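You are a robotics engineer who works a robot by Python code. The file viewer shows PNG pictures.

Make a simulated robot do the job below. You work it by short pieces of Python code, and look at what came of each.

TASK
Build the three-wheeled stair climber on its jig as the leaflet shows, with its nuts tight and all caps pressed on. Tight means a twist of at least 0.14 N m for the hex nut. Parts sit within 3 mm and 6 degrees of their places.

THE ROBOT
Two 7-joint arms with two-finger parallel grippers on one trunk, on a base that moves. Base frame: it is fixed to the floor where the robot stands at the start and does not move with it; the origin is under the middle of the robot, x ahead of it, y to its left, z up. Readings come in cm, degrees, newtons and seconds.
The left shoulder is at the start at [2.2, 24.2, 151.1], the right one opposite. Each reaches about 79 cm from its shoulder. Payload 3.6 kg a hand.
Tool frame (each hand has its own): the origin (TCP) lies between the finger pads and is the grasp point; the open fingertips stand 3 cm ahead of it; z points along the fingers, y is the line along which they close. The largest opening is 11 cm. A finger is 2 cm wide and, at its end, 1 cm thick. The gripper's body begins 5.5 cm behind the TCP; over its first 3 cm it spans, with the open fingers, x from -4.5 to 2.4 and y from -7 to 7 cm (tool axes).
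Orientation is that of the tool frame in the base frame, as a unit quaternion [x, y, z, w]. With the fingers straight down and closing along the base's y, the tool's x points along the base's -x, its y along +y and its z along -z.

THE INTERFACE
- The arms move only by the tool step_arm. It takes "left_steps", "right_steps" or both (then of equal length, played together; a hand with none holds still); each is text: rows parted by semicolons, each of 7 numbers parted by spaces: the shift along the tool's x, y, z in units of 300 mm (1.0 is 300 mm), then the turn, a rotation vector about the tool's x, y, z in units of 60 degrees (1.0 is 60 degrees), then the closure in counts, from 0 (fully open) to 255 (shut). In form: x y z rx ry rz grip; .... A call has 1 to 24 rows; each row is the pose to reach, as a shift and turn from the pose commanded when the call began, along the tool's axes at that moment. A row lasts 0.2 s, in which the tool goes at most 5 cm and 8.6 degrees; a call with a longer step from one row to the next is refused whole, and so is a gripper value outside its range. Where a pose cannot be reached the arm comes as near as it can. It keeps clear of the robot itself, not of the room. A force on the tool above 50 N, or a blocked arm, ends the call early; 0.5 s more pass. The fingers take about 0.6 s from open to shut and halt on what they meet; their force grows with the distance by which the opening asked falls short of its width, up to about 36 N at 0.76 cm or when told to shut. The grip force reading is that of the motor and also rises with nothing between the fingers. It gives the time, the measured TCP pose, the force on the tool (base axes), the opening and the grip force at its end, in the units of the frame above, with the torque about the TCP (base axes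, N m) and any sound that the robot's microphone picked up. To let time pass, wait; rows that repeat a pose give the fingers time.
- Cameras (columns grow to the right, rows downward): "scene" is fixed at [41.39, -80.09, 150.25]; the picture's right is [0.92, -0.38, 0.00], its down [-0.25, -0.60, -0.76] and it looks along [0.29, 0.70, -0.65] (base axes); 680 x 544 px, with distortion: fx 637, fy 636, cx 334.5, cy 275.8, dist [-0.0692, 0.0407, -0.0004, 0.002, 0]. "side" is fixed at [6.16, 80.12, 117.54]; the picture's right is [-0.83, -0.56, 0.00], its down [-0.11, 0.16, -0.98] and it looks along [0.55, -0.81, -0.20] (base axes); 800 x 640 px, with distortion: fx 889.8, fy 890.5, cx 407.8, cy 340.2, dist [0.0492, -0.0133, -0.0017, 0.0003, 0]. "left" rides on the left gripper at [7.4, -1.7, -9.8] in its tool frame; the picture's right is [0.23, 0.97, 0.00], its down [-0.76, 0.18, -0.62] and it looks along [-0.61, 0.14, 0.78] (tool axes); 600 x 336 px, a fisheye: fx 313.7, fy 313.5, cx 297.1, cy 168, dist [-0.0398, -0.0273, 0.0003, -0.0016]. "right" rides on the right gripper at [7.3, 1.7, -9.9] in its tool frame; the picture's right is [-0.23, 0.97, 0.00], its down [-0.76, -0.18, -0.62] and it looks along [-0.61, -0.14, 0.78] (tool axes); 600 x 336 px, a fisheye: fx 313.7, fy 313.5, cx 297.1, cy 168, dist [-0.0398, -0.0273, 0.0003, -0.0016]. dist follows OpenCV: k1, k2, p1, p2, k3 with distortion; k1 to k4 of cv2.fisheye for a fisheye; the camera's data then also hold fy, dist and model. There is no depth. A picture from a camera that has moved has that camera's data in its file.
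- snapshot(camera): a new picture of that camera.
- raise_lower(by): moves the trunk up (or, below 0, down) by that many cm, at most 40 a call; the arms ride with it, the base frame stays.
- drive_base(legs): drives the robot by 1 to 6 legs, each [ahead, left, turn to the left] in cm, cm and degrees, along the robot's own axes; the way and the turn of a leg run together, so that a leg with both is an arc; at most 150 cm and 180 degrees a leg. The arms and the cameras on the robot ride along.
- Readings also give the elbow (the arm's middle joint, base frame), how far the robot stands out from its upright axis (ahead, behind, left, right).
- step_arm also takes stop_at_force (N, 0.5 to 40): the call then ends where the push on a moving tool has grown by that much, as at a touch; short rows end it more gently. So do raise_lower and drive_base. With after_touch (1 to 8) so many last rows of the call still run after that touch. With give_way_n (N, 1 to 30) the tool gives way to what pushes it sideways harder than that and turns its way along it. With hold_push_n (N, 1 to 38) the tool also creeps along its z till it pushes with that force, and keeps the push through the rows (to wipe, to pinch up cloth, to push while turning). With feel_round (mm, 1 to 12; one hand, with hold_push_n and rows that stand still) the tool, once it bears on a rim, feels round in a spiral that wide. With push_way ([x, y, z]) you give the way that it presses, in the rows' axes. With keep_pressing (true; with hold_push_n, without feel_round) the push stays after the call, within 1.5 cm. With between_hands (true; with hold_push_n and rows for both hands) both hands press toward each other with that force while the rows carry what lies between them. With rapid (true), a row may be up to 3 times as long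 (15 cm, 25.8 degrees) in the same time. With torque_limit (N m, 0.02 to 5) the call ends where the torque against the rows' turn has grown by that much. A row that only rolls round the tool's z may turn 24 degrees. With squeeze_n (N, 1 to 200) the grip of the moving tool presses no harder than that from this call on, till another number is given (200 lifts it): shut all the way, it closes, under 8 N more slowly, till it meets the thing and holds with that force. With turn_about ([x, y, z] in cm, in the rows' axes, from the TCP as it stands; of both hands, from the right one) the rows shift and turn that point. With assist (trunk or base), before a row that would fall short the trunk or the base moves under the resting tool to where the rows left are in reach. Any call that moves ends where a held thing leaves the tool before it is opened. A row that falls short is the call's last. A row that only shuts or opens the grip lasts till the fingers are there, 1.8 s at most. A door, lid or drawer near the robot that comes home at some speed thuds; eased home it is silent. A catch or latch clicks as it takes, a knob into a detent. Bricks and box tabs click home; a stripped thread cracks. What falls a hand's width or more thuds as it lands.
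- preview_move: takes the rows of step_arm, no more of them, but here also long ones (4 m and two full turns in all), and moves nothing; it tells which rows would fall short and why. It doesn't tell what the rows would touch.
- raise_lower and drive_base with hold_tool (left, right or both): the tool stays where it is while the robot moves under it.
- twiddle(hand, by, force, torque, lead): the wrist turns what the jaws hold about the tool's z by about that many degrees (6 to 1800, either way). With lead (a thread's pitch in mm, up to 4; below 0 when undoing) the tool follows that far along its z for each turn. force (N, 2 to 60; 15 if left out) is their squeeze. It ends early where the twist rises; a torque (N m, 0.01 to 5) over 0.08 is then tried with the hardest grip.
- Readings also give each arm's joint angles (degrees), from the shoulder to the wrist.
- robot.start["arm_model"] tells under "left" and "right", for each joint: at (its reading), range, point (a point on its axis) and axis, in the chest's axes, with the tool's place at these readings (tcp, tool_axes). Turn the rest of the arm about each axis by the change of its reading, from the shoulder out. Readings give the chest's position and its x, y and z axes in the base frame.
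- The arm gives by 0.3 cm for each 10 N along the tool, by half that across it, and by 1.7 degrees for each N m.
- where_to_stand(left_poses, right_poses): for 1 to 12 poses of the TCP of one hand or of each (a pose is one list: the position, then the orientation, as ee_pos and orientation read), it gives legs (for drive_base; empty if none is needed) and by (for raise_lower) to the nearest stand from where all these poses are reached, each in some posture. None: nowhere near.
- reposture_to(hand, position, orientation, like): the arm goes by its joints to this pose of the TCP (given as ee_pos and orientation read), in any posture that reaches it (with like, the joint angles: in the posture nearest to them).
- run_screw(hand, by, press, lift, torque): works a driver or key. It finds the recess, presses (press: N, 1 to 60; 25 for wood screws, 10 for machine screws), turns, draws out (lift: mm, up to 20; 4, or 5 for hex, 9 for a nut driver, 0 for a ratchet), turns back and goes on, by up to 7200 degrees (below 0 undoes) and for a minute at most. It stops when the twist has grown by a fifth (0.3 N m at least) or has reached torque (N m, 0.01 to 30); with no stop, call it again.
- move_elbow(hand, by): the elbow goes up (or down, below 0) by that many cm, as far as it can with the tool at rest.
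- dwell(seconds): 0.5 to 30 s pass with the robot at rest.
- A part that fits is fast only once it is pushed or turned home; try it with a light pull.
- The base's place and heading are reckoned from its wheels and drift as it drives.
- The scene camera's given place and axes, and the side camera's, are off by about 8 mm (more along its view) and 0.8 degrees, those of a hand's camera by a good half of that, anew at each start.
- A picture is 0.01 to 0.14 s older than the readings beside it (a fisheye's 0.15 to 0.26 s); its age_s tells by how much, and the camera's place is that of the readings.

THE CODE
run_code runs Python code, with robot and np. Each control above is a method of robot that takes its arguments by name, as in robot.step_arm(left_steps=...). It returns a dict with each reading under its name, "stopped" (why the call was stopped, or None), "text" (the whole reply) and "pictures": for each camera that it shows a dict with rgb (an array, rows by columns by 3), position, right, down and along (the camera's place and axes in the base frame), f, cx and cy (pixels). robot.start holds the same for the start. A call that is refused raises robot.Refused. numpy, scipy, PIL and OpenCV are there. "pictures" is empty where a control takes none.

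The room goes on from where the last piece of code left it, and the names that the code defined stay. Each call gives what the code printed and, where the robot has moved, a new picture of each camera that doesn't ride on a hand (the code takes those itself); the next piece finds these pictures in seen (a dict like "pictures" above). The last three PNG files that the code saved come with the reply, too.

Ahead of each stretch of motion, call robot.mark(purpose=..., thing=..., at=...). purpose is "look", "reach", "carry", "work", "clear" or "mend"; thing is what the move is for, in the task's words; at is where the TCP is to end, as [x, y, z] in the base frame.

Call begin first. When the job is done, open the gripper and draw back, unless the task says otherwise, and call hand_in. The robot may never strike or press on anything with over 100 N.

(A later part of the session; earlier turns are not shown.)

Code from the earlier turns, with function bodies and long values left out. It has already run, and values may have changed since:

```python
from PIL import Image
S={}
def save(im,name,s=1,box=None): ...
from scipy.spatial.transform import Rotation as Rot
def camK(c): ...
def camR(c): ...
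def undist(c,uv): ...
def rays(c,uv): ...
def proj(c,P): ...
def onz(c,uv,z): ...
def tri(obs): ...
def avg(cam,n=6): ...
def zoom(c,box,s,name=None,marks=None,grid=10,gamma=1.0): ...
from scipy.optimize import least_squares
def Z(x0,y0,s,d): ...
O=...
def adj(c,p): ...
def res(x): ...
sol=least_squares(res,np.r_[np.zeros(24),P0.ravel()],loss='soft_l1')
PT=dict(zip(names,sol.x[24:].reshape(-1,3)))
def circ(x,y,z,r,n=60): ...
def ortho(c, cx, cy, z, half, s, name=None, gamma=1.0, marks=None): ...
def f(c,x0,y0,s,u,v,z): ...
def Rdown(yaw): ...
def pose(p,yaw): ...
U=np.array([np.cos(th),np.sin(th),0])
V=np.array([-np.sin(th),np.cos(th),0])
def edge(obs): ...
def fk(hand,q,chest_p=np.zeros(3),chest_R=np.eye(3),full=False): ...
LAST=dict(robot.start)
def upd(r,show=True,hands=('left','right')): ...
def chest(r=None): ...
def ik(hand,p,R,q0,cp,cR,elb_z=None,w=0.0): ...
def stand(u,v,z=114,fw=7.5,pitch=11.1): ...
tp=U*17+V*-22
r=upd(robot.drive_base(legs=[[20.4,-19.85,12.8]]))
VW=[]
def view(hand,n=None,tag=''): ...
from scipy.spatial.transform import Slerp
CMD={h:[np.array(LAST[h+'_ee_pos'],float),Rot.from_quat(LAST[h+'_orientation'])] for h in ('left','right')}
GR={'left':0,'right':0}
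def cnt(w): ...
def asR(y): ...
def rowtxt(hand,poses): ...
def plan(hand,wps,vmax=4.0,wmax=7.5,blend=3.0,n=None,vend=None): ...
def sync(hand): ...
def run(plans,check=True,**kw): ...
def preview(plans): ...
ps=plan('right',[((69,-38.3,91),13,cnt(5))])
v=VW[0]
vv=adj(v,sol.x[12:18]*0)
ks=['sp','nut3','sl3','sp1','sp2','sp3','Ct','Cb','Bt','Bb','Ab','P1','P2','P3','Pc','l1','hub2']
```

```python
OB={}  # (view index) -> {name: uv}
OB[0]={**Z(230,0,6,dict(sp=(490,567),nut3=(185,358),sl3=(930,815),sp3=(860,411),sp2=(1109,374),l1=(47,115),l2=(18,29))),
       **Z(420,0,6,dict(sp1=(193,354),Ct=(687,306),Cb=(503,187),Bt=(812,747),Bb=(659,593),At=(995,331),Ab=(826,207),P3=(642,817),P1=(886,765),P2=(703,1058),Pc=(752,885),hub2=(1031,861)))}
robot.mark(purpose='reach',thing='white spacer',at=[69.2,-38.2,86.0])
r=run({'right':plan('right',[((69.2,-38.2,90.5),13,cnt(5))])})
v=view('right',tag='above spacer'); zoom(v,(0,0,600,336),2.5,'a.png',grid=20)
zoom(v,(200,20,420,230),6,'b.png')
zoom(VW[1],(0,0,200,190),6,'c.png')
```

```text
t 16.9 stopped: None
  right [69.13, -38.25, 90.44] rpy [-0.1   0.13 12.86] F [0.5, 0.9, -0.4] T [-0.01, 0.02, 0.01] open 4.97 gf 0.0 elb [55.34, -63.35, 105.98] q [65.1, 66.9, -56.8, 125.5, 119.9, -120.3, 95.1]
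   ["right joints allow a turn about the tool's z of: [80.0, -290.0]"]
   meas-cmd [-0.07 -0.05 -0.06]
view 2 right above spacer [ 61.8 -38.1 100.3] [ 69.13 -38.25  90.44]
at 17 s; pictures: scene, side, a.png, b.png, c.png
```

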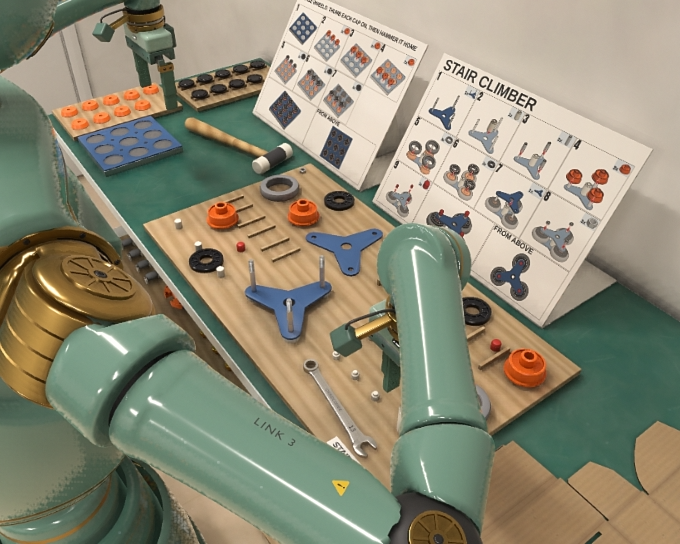

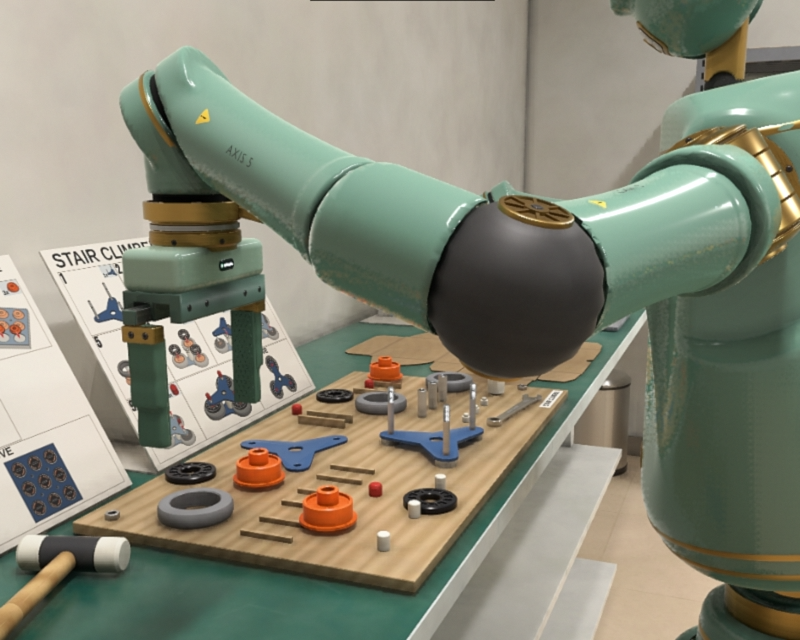

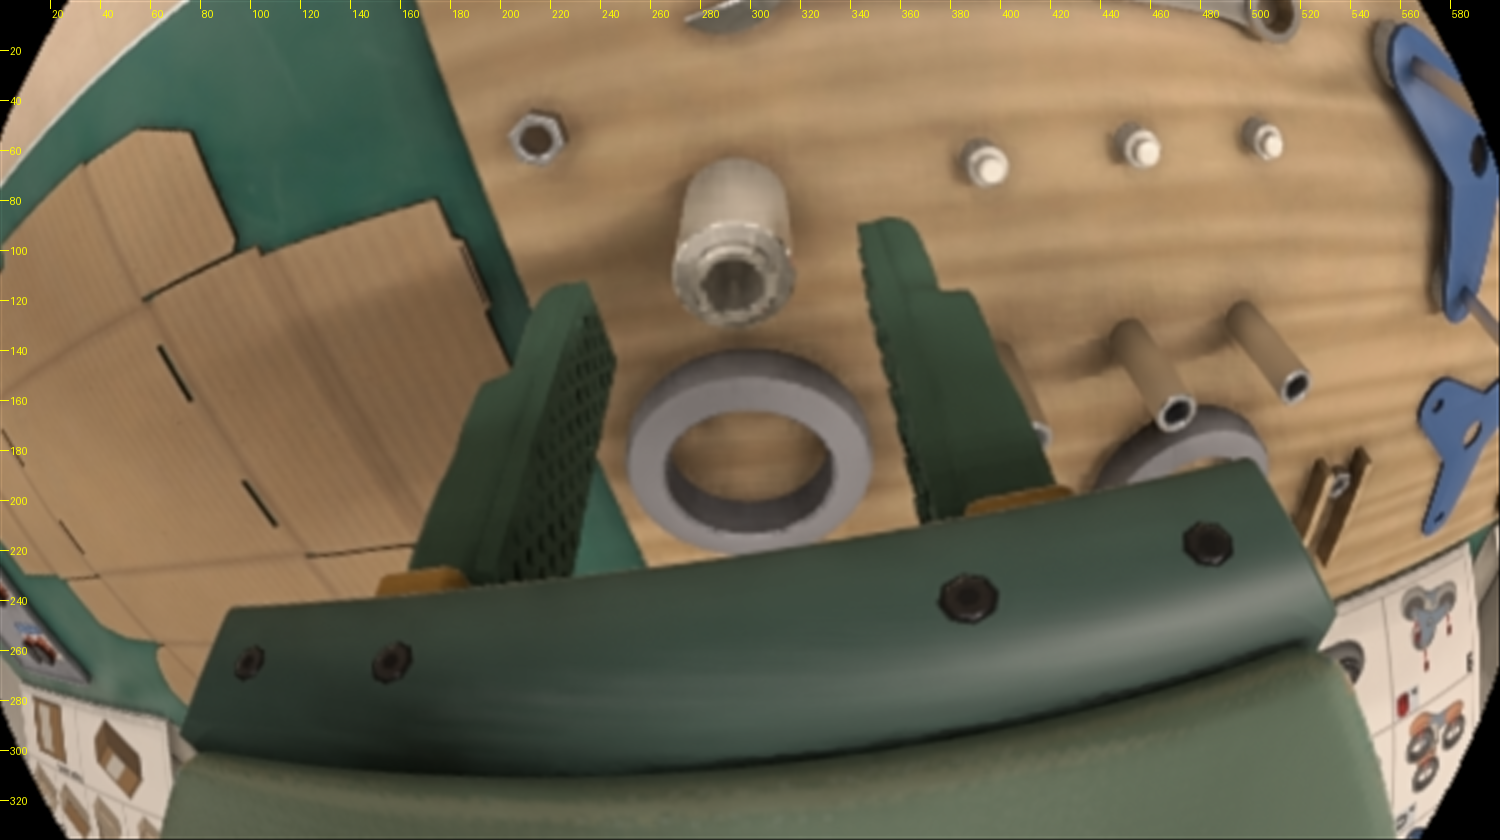

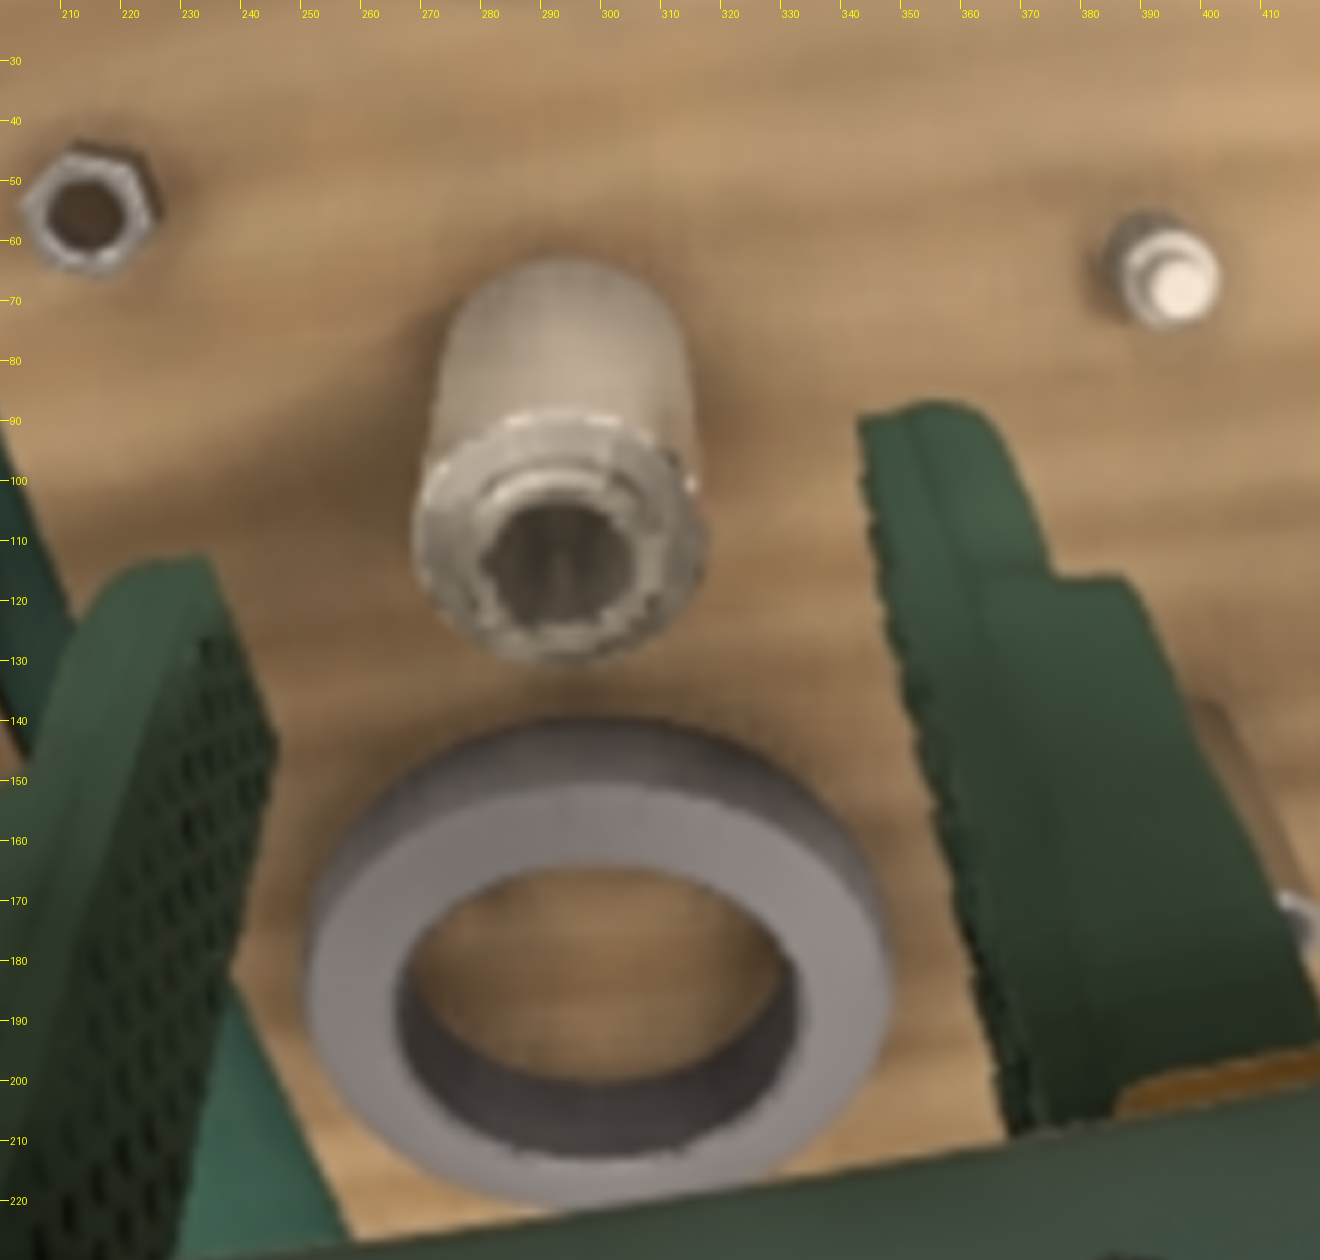

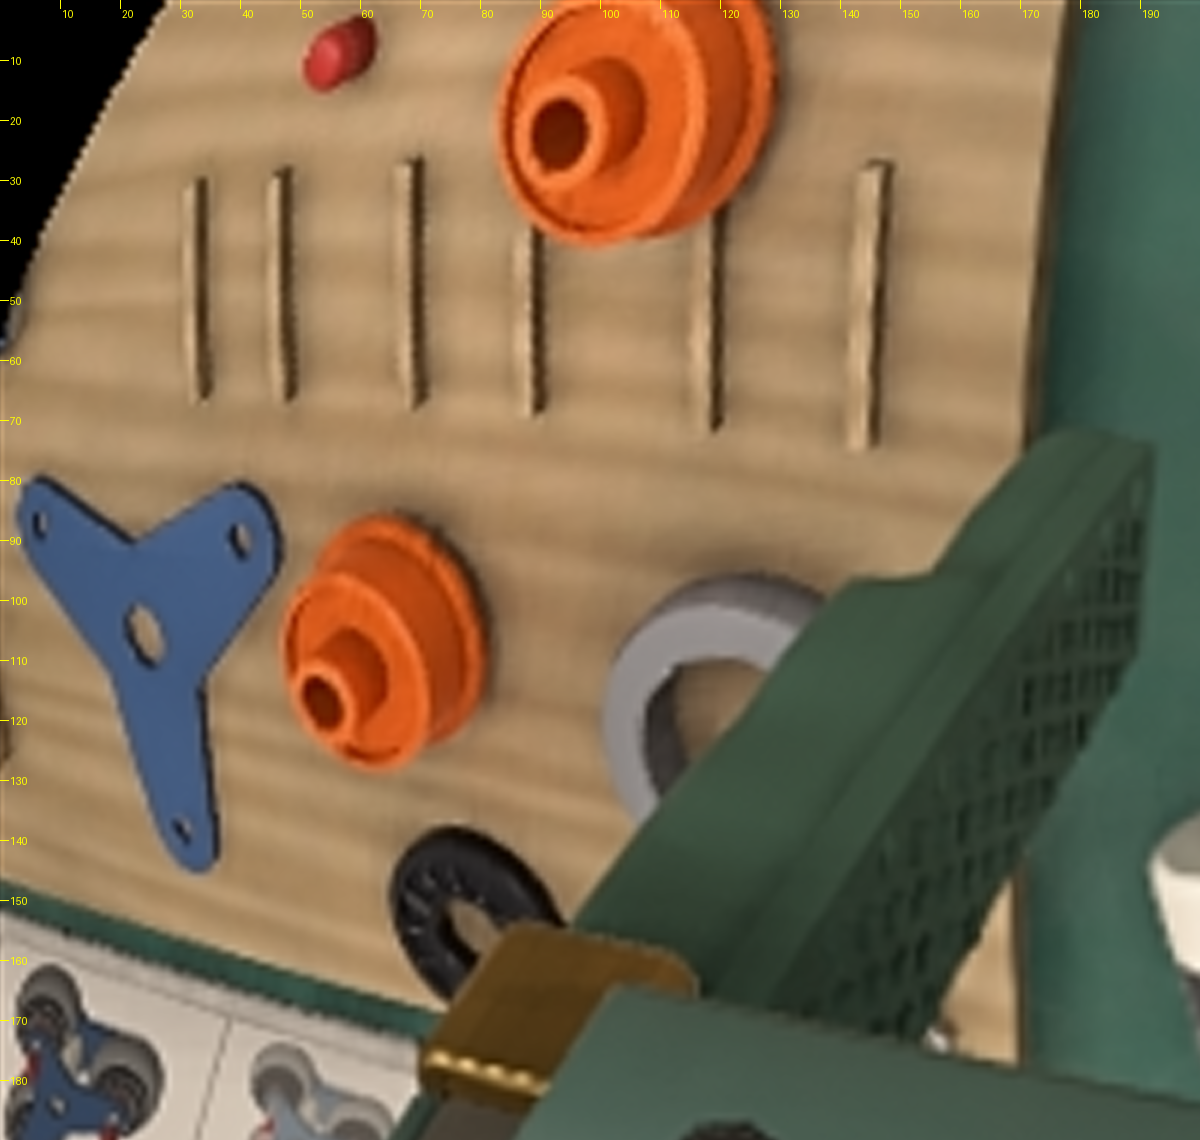

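```python
def tile(ims,cols,name):
    w=max(i.width for i in ims);h=max(i.height for i in ims);rows=(len(ims)+cols-1)//cols
    T=Image.new('RGB',(w*cols,h*rows))
    for k,i in enumerate(ims): T.paste(i,((k%cols)*w,(k//cols)*h))
    T.save(name)
tile([zoom(S['right'],(155,110,215,170),8,gamma=0.6),zoom(S['right'],(385,65,445,125),8,gamma=0.6),zoom(VW[2],(205,100,265,160),8,gamma=0.6),
      zoom(VW[0],(155,110,215,170),8,gamma=0.6),zoom(VW[0],(385,65,445,125),8,gamma=0.6),zoom(VW[2],(325,75,385,135),8,gamma=0.6)],3,'a.png')
tile([zoom(S['left'],(160,60,220,120),8,gamma=0.6),zoom(S['left'],(385,110,445,170),8,gamma=0.6),zoom(VW[1],(160,60,220,120),8,gamma=0.6),zoom(VW[1],(385,110,445,170),8,gamma=0.6)],2,'b.png')
zoom(VW[2],(420,10,600,220),6,'c.png')
```

```text
at 17 s; pictures: a.png, b.png, c.png
```

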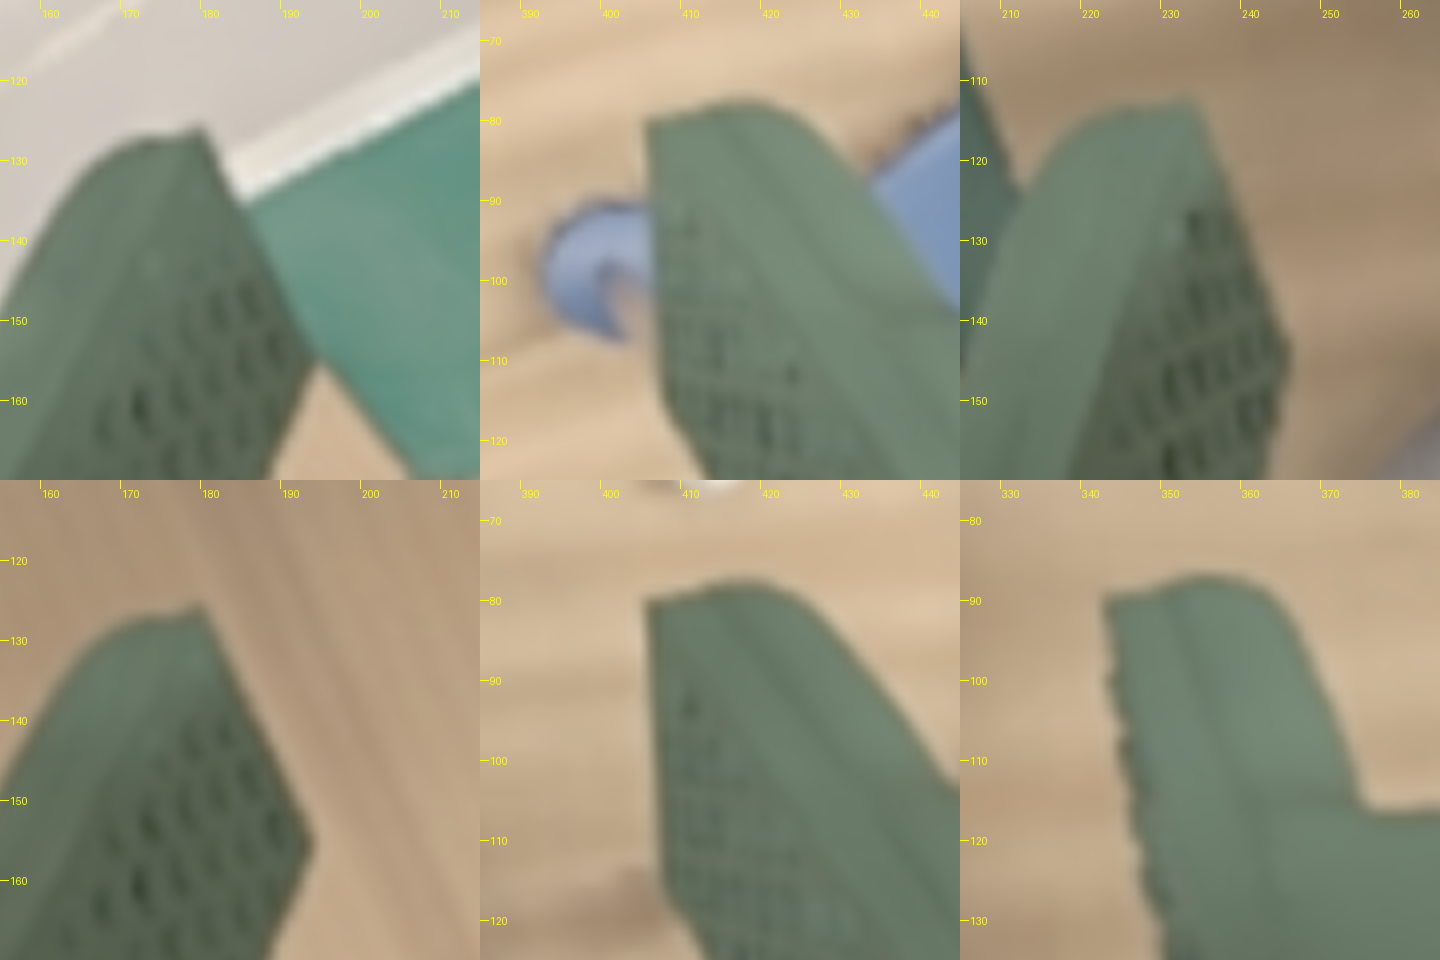

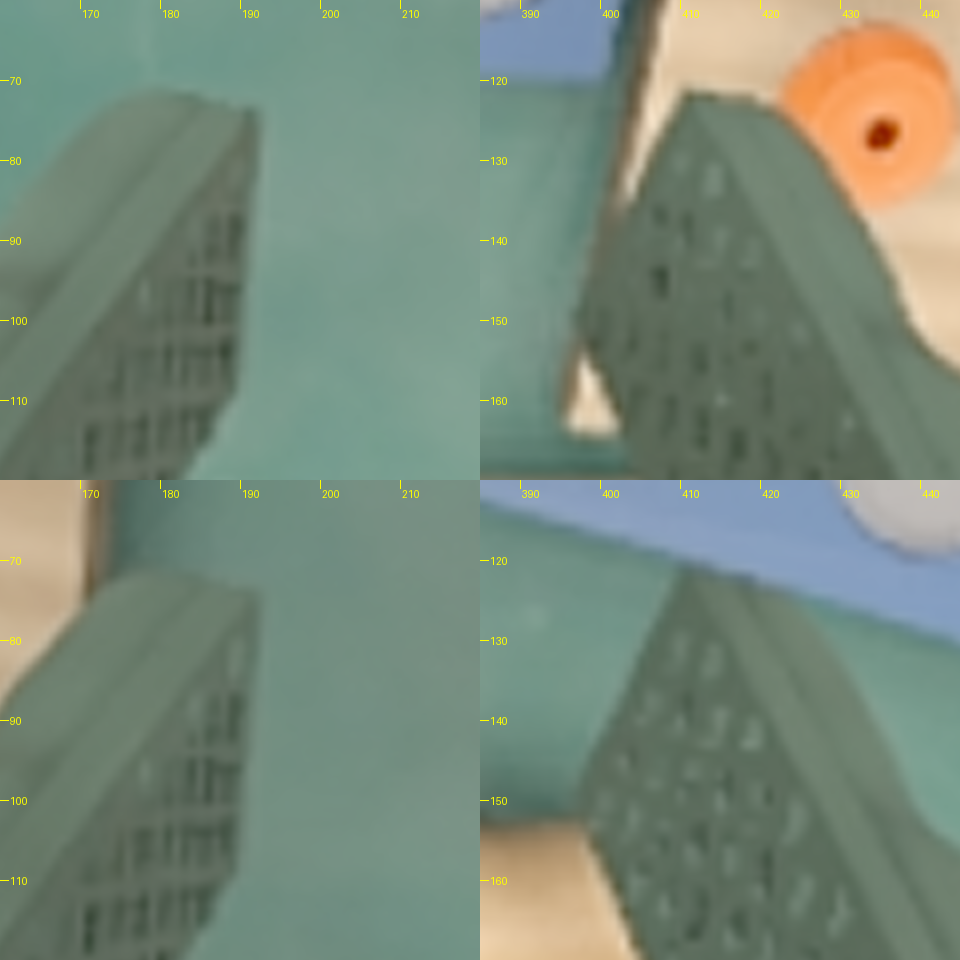

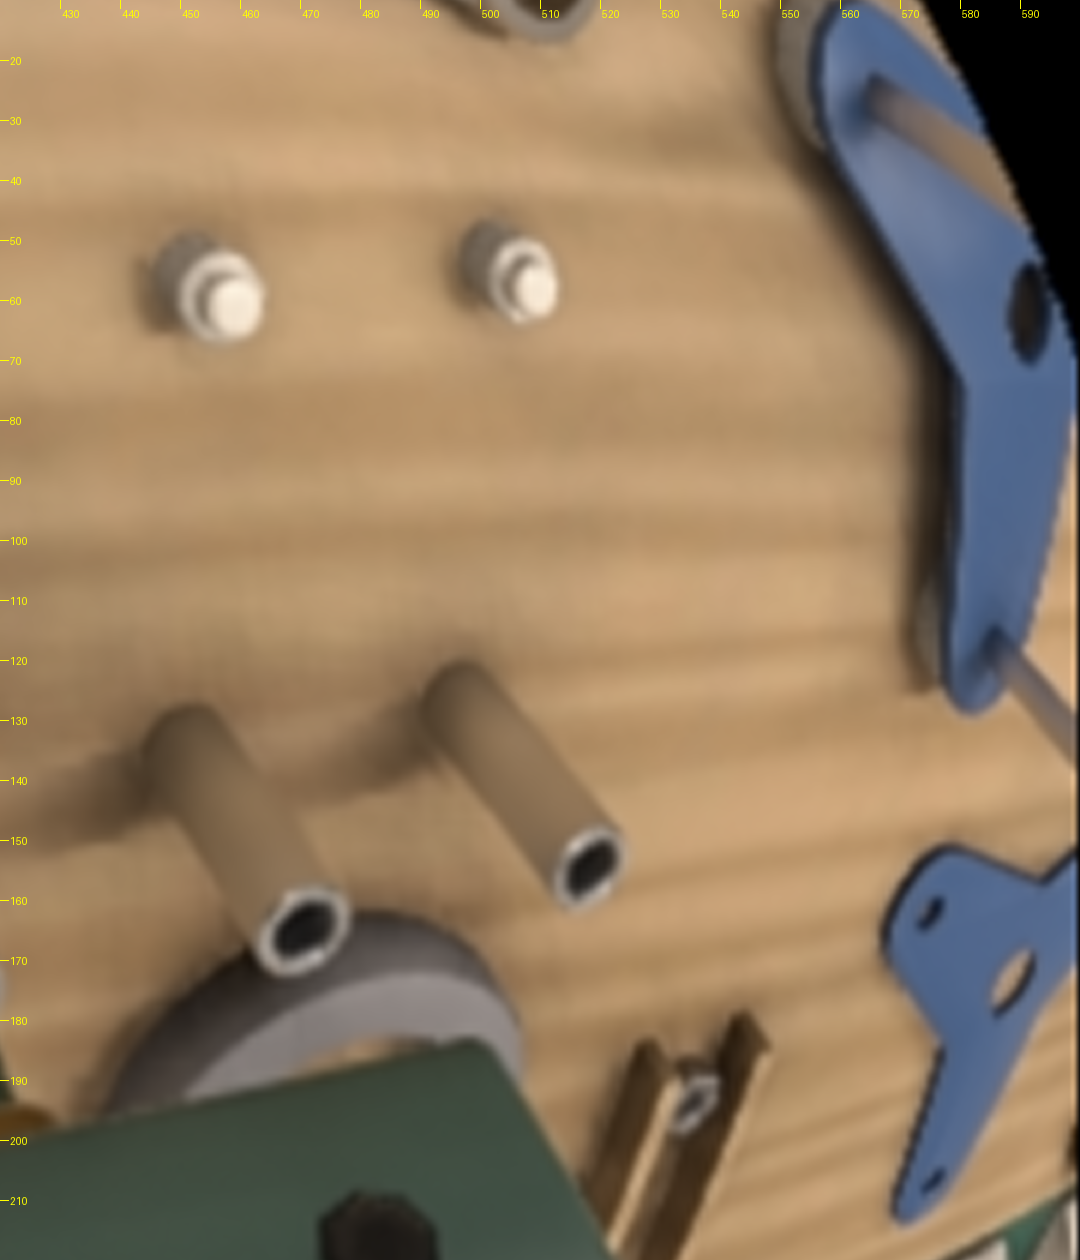

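```python
OB[2]={**Z(200,20,6,dict(sp=(560,564),nut3=(86,215),sp3=(1180,289))),**Z(420,10,6,dict(sp2=(233,306),sp1=(535,290),sl2=(304,930),sl1=(588,867),nut2=(693,1103),P3=(931,913),Pc=(1013,982),P2=(934,1181),O=(1028,314),Cb=(876,94),Bb=(996,644)))}
OB[1]=Z(0,0,6,dict(hub1=(560,133),hub2=(323,703),P1=(240,539),P3=(39,523),P2=(182,829),Pc=(144,635)))
FO={'right':[(10.98,1,-1,(180.5,125.5)),(10.98,-1,-1,(194.6,155.9)),(10.98,1,1,(405.4,79.9)),(10.98,-1,1,(408,115.2)),(4.97,1,-1,(234.2,112.1)),(4.97,-1,-1,(246.9,144.6)),(4.97,1,1,(342.7,89.2))],
    'left':[(11,1,-1,(192.7,73.5)),(11,-1,-1,(189.4,109.4)),(11,1,1,(410.4,121)),(11,-1,1,(396.7,150.7))]}
SCR={'right':[(99.6,265.2),(156.6,265),(387.4,239.3),(483.2,217.4)],'left':[(120.5,194.6),(212.3,215.3),(432.5,245.8),(488.8,249.4)]}
# nominal mounts (camera in tool frame)
def mount_nom(hand):
    vs=[v for v in VW if v['hand']==hand]
    Rm=Rot.from_matrix([v['Rt'].T@camR(v).T for v in vs]).mean().as_matrix()
    pm=np.mean([v['Rt'].T@(v['position']-v['tcp']) for v in vs],0); return pm,Rm
for v in VW: print(v['hand'],v['Rt'].T@(v['position']-v['tcp']),(v['Rt'].T@camR(v).T).T.ravel().round(4).tolist())
for h in ('left','right'):
    v=S[h]; Rt=Rot.from_quat(robot.start[h+'_orientation']).as_matrix()
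    print(h,Rt.T@(v['position']-np.array(robot.start[h+'_ee_pos'])),(Rt.T@camR(v).T).T.ravel().round(4).tolist())
```

```text
right [ 7.31  1.79 -9.8 ] [-0.2264, 0.974, 0.0013, -0.7603, -0.1759, -0.6253, -0.6088, -0.1426, 0.7804]
left [ 7.44 -1.78 -9.87] [0.2273, 0.9738, -0.002, -0.7601, 0.1762, -0.6254, -0.6087, 0.1437, 0.7803]
right [ 7.13  1.76 -9.85] [-0.2275, 0.9738, -0.0012, -0.7624, -0.1789, -0.6219, -0.6058, -0.1406, 0.7831]
left [ 7.56 -1.75 -9.89] [0.228, 0.9737, 0.0011, -0.7621, 0.1792, -0.6222, -0.606, 0.1411, 0.7829]
right [ 7.39  1.92 -9.75] [-0.2255, 0.9742, -0.0002, -0.7624, -0.1766, -0.6226, -0.6066, -0.1403, 0.7826]
at 17 s; pictures: none, as the robot has not moved
```

```python
def orth(M):
    U_,_,Vt=np.linalg.svd(np.array(M,float)); return U_@Vt
MN={'right':(np.array([7.3,1.74,-9.86]),orth([[-0.2267,0.974,0],[-0.7617,-0.1775,-0.623],[-0.607,-0.1413,0.782]]).T),
    'left':(np.array([7.42,-1.74,-9.84]),orth([[0.2277,0.9737,0],[-0.7614,0.178,-0.6233],[-0.607,0.142,0.7818]]).T)}
INTR={h:{k:S[h][k] for k in('f','fy','cx','cy','dist','model')} for h in('left','right')}
def mkcam(hand,p,Rc): return dict(INTR[hand],position=p,right=Rc[:,0],down=Rc[:,1],along=Rc[:,2])
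def rv(w): return Rot.from_rotvec(np.radians(w)).as_matrix()
def mount(hand,d): return MN[hand][0]+d[:3], rv(d[3:])@MN[hand][1]
def tool_from_cam(v):
    Rt=camR(v).T@MN[v['hand']][1].T; return np.array(v['position'])-Rt@MN[v['hand']][0],Rt
def camfor(hand,d,p,Rt):
    pm,Rm=mount(hand,d); return mkcam(hand,p+Rt@pm,Rt@Rm)
for h in ('left','right'): S[h]['hand']=h
GROUPS=[('cNL','cNR','cFL','cFR','l1','l2','l3','l4'),('sl1','sl2','sl3'),('hub1','hub2','hub3'),('P1','P2','P3','Pc'),('At','Bt','Ct'),('Ab','Bb','Cb','O'),('nut1','nut2','nut3'),('peg1','peg2','peg3'),('sp1','sp2','sp3')]
STATE={}
def BA(verbose=True,sig=0.35):
    vi=sorted(OB); nm=sorted({k for o in list(O.values())+list(OB.values()) for k in o})
    blocks=[('mL',6),('mR',6),('scene',6),('side',6),('off',3),('sL',6),('sR',6),('fin',3),('scr',4)]+[(('v',i),6) for i in vi]+[(k,3) for k in nm]
    idx={};n=0
    for k,l in blocks: idx[k]=slice(n,n+l); n+=l
    x0=np.zeros(n); x0[idx['fin']]=[1,3,0]; x0[idx['scr']]=[2.4,-6.5,3,6]
    for k in nm: x0[idx[k]]=PT[k]
    for k in idx:
        if k in STATE: x0[idx[k]]=STATE[k]
    base={i:tool_from_cam(VW[i]) for i in vi}; bs={h:tool_from_cam(S[h]) for h in('left','right')}
    def cams(x):
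        g=lambda k:x[idx[k]]; M={'left':g('mL'),'right':g('mR')}
        Ro=rv([0,0,g('off')[2]]); c0=np.array([22.7,-17.7,0]); T=lambda p:Ro@(p-c0)+c0+np.r_[g('off')[:2],0]
        C={}
        for c in('scene','side'):
            a=adj(S[c],g(c)); R=camR(a)@Ro.T; a['right'],a['down'],a['along']=R; a['position']=T(a['position']); C[c]=a
        for h,k in(('left','sL'),('right','sR')):
            C[h]=camfor(h,M[h],T(bs[h][0]+g(k)[:3]),Ro@rv(g(k)[3:])@bs[h][1])
        for i in vi:
            d=g(('v',i)); C[i]=camfor(VW[i]['hand'],M[VW[i]['hand']],base[i][0]+d[:3],rv(d[3:])@base[i][1])
        return C,M
    def res(x,parts=False):
        g=lambda k:x[idx[k]]; C,M=cams(x); r={}
        for c,o in list(O.items())+list(OB.items()):
            ks=list(o); r[c]=((proj(C[c],[g(k) for k in ks])-np.array([o[k] for k in ks]))/sig).ravel()
        pr=[g('mL')/[.3,.3,.3,.3,.3,.3],g('mR')/[.3,.3,.3,.3,.3,.3],g('scene')/.6,g('side')/.6,g('off')/1.0,(g('fin')-[1,3,0])/[.1,.05,.05]]
        for k in['sL','sR']+[('v',i) for i in vi]: pr.append(g(k)/[.05,.05,.05,.08,.08,.08])
        r['prior']=np.concatenate(pr)
        for h in('left','right'):
            c=camfor(h,M[h],np.zeros(3),np.eye(3)); w,zt,dy=g('fin')
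            r['f'+h]=((proj(c,[(sx*w,sy*(op/2+dy),zt) for op,sx,sy,uv in FO[h]])-np.array([f[3] for f in FO[h]]))/0.4).ravel()
        q=[]
        for gr in GROUPS:
            z=np.array([g(k)[2] for k in gr if k in idx]); q.append((z-z.mean())/0.02)
        for b in 'ABC': q.append((g(b+'t')-g(b+'b'))[:2]/0.02)
        q.append((g('scr')-[2.4,-6.5,3,6]))
        r['geo']=np.concatenate(q)
        return r if parts else np.concatenate(list(r.values()))
    s=least_squares(res,x0,loss='soft_l1',max_nfev=25)
    for k in idx: STATE[k]=s.x[idx[k]].copy()
    C,M=cams(s.x); CAM.update(C); MD.update(M)
    for k in nm: PT[k]=STATE[k]
    cov=np.sqrt(np.diag(np.linalg.inv(s.jac.T@s.jac)))
    if verbose:
        for k,l in blocks:
            if l!=3 or k in('off','fin'): print(k,STATE[k],'+-',cov[idx[k]])
        for k,v in res(s.x,True).items(): print(k,'rms %.2f max %.1f'%(np.sqrt(np.mean(v**2)),np.abs(v).max()),end=' | ')
        print()
    return {k:cov[idx[k]] for k in nm}
CAM={};MD={}
import time; t0=time.time(); cv=BA(); print(time.time()-t0)
for k in ['sp','sl1','sl2','sl3','O','At','Bt','Ct','Ab','cNR','nut3']: print(k,PT[k],cv[k])
print('tool now',tool_from_cam(VW[2])[0]+STATE[('v',2)][:3],CMD['right'][0])
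```

```text
mL [-0.26 -0.2  -0.62 -0.02 -0.46 -0.27] +- [0.06 0.04 0.09 0.12 0.2  0.1 ]
mR [-0.11  0.14 -0.02  0.15 -0.5  -0.31] +- [0.05 0.03 0.09 0.1  0.13 0.09]
scene [ 0.8   0.59 -0.78  0.03 -0.14  0.  ] +- [0.22 0.15 0.26 0.11 0.13 0.11]
side [-0.04  0.06 -0.13  0.29 -0.09 -0.29] +- [0.18 0.21 0.18 0.05 0.07 0.1 ]
off [ 0.34 -0.08 -0.04] +- [0.11 0.12 0.11]
sL [ 0.02  0.01  0.02 -0.01 -0.07  0.01] +- [0.05 0.05 0.05 0.07 0.11 0.07]
sR [-0.02 -0.01  0.05 -0.01 -0.03  0.04] +- [0.05 0.05 0.06 0.07 0.08 0.08]
fin [0.98 3.01 0.09] +- [0.01 0.05 0.02]
scr [ 2.4 -6.5  3.   6. ] +- [1. 1. 1. 1.]
('v', 0) [ 0.02 -0.02 -0.06 -0.01 -0.05 -0.02] +- [0.05 0.04 0.06 0.07 0.09 0.06]
('v', 1) [ 0.12 -0.01 -0.01  0.01  0.03 -0.  ] +- [0.12 0.05 0.05 0.07 0.09 0.07]
('v', 2) [-0.03  0.04 -0.   -0.01  0.09  0.03] +- [0.05 0.05 0.04 0.07 0.12 0.07]
scene rms 0.54 max 1.6 | side rms 0.57 max 2.0 | right rms 0.77 max 2.5 | left rms 0.97 max 2.2 | 0 rms 0.75 max 2.1 | 2 rms 0.51 max 1.3 | 1 rms 0.54 max 1.2 | prior rms 0.77 max 2.4 | fleft rms 0.79 max 1.1 | fright rms 0.67 max 1.1 | geo rms 0.26 max 0.9 | 
3.5642943382263184
sp [ 69.7  -38.11  86.14] [0.08 0.05 0.12]
sl1 [ 72.6  -21.6   85.35] [0.08 0.06 0.12]
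sl2 [ 73.6  -25.95  85.36] [0.08 0.06 0.12]
sl3 [ 74.6  -30.34  85.35] [0.09 0.06 0.12]
O [ 63.48 -10.91  82.73] [0.09 0.09 0.12]
At [59.25 -6.32 88.83] [0.08 0.07 0.11]
Bt [69.49 -9.43 88.84] [0.09 0.07 0.11]
Ct [ 61.66 -16.8   88.83] [0.08 0.07 0.11]
Ab [59.25 -6.33 82.75] [0.08 0.07 0.12]
cNR [ 61.51 -46.64  81.36] [0.08 0.07 0.12]
nut3 [ 67.69 -43.04  82.04] [0.08 0.06 0.12]
tool now [ 69.24 -38.15  90.41] [ 69.2 -38.2  90.5]
at 17 s; pictures: none, as the robot has not moved
```

```python
def grab(hand,wps,g=255,vmax=2.0,**kw):
    ps=plan(hand,wps,vmax=vmax); ps.append((ps[-1][0],ps[-1][1],g)); return run({hand:ps},**kw)
robot.mark(purpose='reach',thing='white spacer',at=[69.7,-38.1,86.3])
r=grab('right',[((69.68,-38.12,88.8),13,None),((69.68,-38.12,86.3),13,None)],squeeze_n=25)
v=view('right',tag='spacer gripped'); zoom(v,(0,0,600,336),2.5,'a.png',grid=20)
```

```text
t 19.6 stopped: None
  right [69.57, -38.17, 86.43] rpy [-0.24 -0.09 12.74] F [0.3, 0.0, -0.1] T [-0.01, 0.02, -0.02] open 2.52 gf 24.1 elb [54.58, -63.0, 104.24] q [57.3, 65.0, -55.3, 123.1, 110.6, -115.7, 90.6]
   ["right joints allow a turn about the tool's z of: [80.0, -280.0]"]
   meas-cmd [-0.11 -0.05  0.13]
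view 3 right spacer gripped [ 62.16 -38.02  96.13] [ 69.57 -38.17  86.43]
at 20 s; pictures: scene, side, a.png
```

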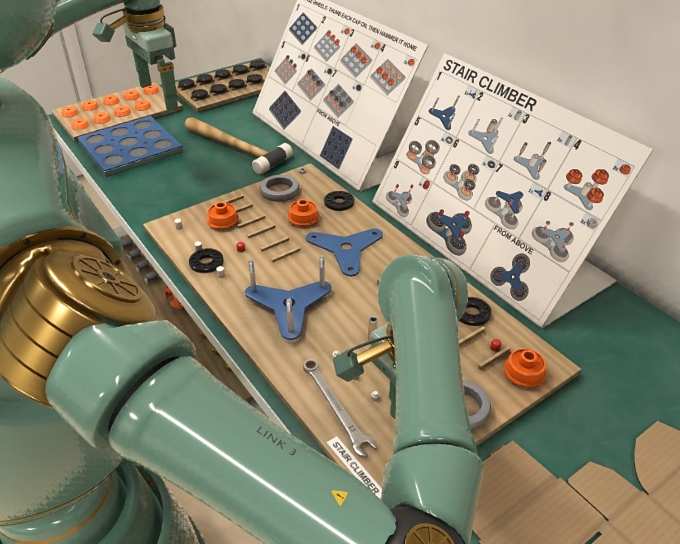

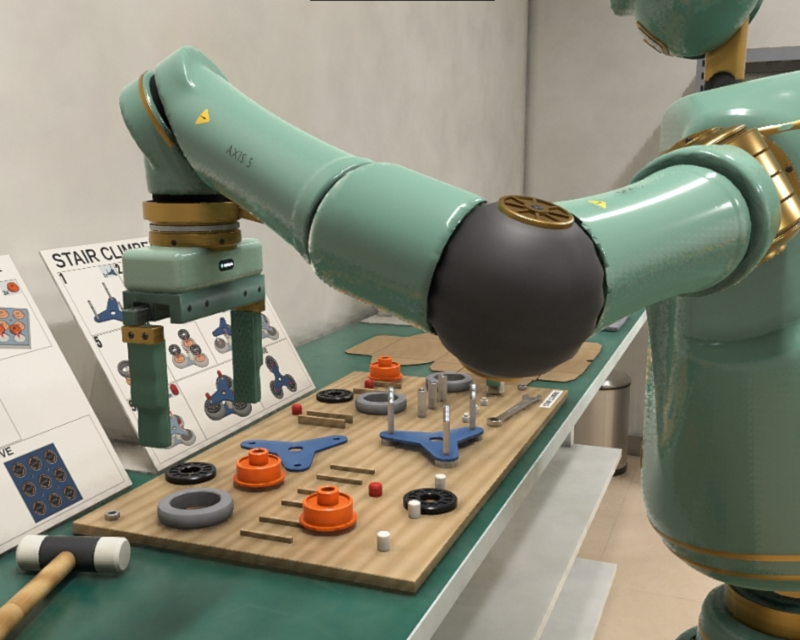

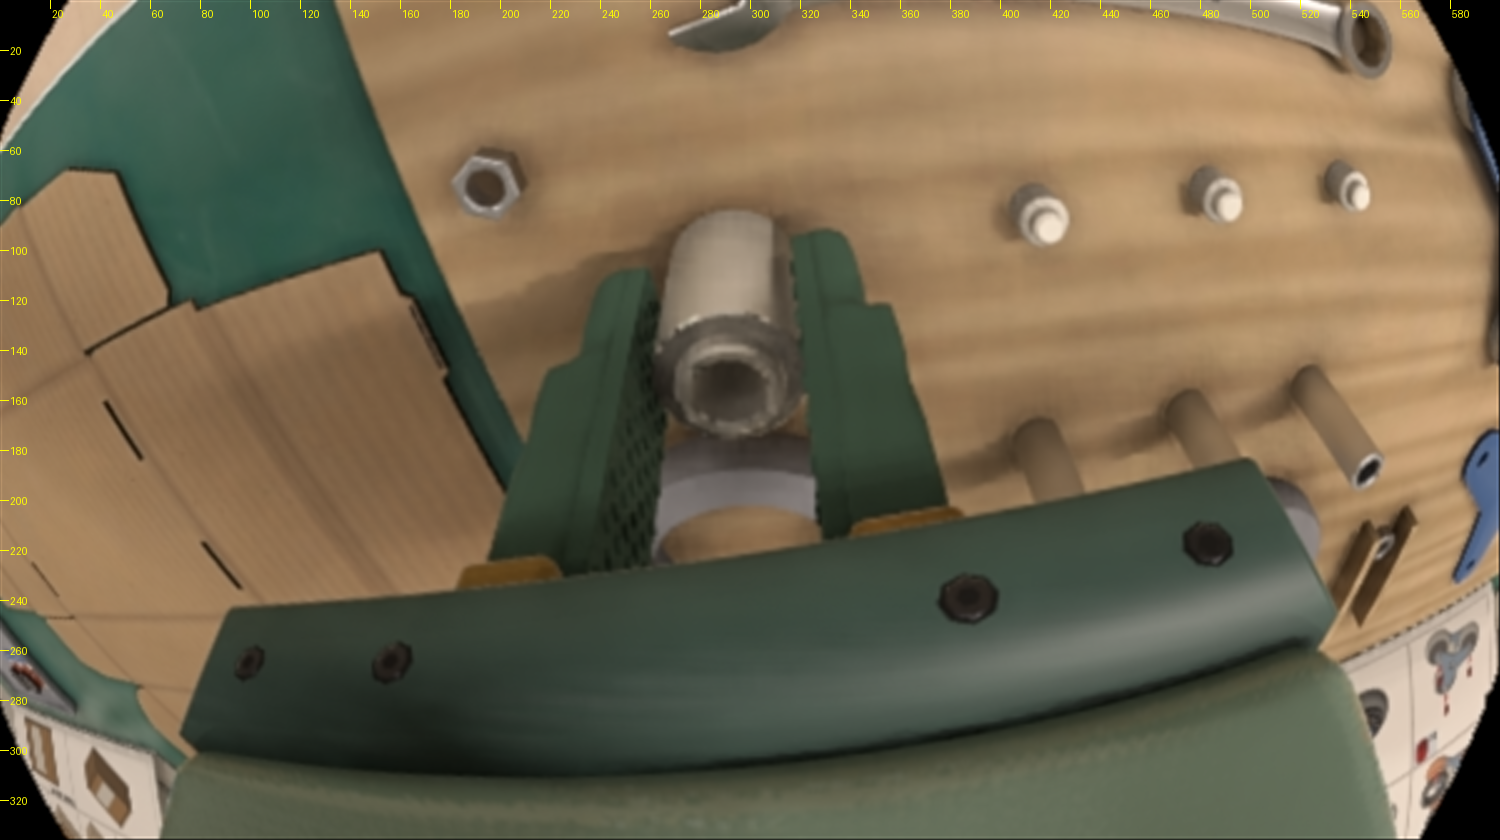

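```python
from scipy.ndimage import map_coordinates, gaussian_filter1d
def camof(i):
    if i in OB and i in CAM: c=dict(CAM[i])
    else:
        v=VW[i]; c=camfor(v['hand'],MD[v['hand']],*tool_from_cam(v))
    c['rgb']=VW[i]['rgb']; return c
def toolcam(i):
    v=VW[i]; c=camfor(v['hand'],MD[v['hand']],np.zeros(3),np.eye(3)); c['rgb']=v['rgb']; return c
def edges(c,P,Nrm,pol,rng=3.0,ch=None):
    """P: 3D points on a contour, Nrm: 3D outward normals. pol +1: brighter outside, -1 darker outside, 0 any (colour)"""
    uv=proj(c,P); T=np.cross(Nrm,[0,0,1.]); t=proj(c,P+T*0.01)-uv; t/=np.linalg.norm(t,axis=1,keepdims=True)
    n=np.c_[-t[:,1],t[:,0]]; o=proj(c,P+Nrm*0.01)-uv; n*=np.sign((n*o).sum(1))[:,None]
    s=np.arange(-rng-1,rng+1.01,0.1); X=uv[:,None,:]+s[None,:,None]*n[:,None,:]
    im=c['rgb'].astype(float)
    if pol==0:
        pr=np.stack([map_coordinates(im[...,k],[X[...,1],X[...,0]],order=3,mode='nearest') for k in range(3)],-1)
        g=np.linalg.norm(gaussian_filter1d(pr,5,axis=1,order=1,mode='nearest'),axis=-1)
    else:
        gr=im@np.array(ch if ch is not None else [.3,.5,.2])
        g=pol*gaussian_filter1d(map_coordinates(gr,[X[...,1],X[...,0]],order=3,mode='nearest'),5,axis=1,order=1,mode='nearest')
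    g[:,np.abs(s)>rng]=-1e9; k=g.argmax(1); st=g[np.arange(len(k)),k]*10
    ok=(np.abs(s[k])<rng-0.05)&(uv[:,0]>1)&(uv[:,0]<c['rgb'].shape[1]-2)&(uv[:,1]>1)&(uv[:,1]<c['rgb'].shape[0]-2)
    return X[np.arange(len(k)),k],st,ok
def fitcirc(c,ctr,r,pol,arcs=((0,360),),fixr=False,rng=3.0,ch=None,it=3,minst=1.5):
    x,y,z=ctr; a=np.radians(np.concatenate([np.arange(a0,a1,6) for a0,a1 in arcs])); Nn=np.c_[np.cos(a),np.sin(a),0*a]
    for k in range(it):
        P=np.array([x,y,z])+r*Nn
        E,st,ok=edges(c,P,Nn,pol,rng if k==0 else max(1.5,rng/2),ch); ok&=st>minst
        if ok.sum()<6: return None
        Q=onz(c,E[ok],z)[:,:2]; px=np.linalg.norm(np.array([x,y,z])-c['position'])/c['f']
        s=least_squares(lambda p:(np.linalg.norm(Q-p[:2],axis=1)-(r if fixr else p[2]))/px,[x,y,r],loss='cauchy',f_scale=0.4)
        x,y=s.x[:2]; r=r if fixr else s.x[2]
    return dict(p=np.array([x,y,z]),r=r,uv=proj(c,[x,y,z])[0],E=E[ok],res=np.median(np.abs(s.fun)),n=int(ok.sum()))
FEAT={'sp':(0.63,1),'sl1':(0.42,1),'sl2':(0.42,1),'sl3':(0.42,1),'nut1':(0.42,1),'nut2':(0.42,1),'nut3':(0.42,1),'hub1':(.67,1),'hub2':(.67,1),'hub3':(.67,1),'O':(1.0,1)}
def auto(i,keys,store=True,rng=3.0):
    c=camof(i); out={}; ims=[]
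    for k in keys:
        r,pol=FEAT[k]; f=fitcirc(c,PT[k],r,pol,rng=rng)
        u=proj(c,PT[k])[0]; h=int(max(14,r*1.8*313/np.linalg.norm(PT[k]-c['position'])))
        if f is None: print(k,'failed'); continue
        print(k,'d',f['p'][:2]-PT[k][:2],'r %.3f res %.2f n %d'%(f['r'],f['res'],f['n']),f['uv']); out[k]=f['uv']
        ims.append(zoom(c,(u[0]-h,u[1]-h,u[0]+h,u[1]+h),150/h,marks=[f['E'],(f['uv'],(255,0,0))]))
    if store: OB.setdefault(i,{}).update(out)
    return ims
ims=auto(3,['nut3','sl1'],store=False)
OB[3]=Z(0,0,2.5,dict(nut3=(485,187),sp3=(1047,227),sp2=(1228,205),sp1=(1357,197),sl1=(1367,469),nut2=(1384,546),P3=(1484,458),P2=(1471,563)))
robot.mark(purpose='carry',thing='white spacer',at=[63.5,-10.9,87.3])
r=run({'right':plan('right',[((69.68,-38.12,95.5),13,None),((63.48,-10.95,95.5),13,None),((63.48,-10.95,89.5),13,None)],vmax=4)})
v=view('right',tag='spacer hover'); zoom(v,(0,0,600,336),2.5,'a.png',grid=20)
c=camof(4); zoom(v,(190,0,410,200),6,'b.png',marks=[proj(c,circ(*PT['O'],1.0))]+[proj(c,PT[k]) for k in('Ab','Bb','Cb','At','Bt','Ct')])
tile(ims,4,'c.png')
```

```text
nut3 d [ 0.09 -0.04] r 0.424 res 0.10 n 60 [193.96  75.08]
sl1 d [0.08 0.07] r 0.403 res 0.30 n 60 [547.26 188.37]
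t 22.8 stopped: None
  right [63.54, -10.89, 89.35] rpy [-0.24 -0.09 12.74] F [0.3, 0.4, 0.5] T [0.02, 0.02, 0.03] open 2.52 gf 24.3 elb [66.79, -39.15, 103.52] q [80.4, 17.5, -77.8, 109.8, 118.5, -127.6, 134.1]
   ["right joints allow a turn about the tool's z of: [50.0, -320.0]"]
   meas-cmd [ 0.06  0.06 -0.15]
view 4 right spacer hover [ 56.18 -10.87  99.21] [ 63.54 -10.89  89.35]
at 23 s; pictures: scene, side, a.png, b.png, c.png
```

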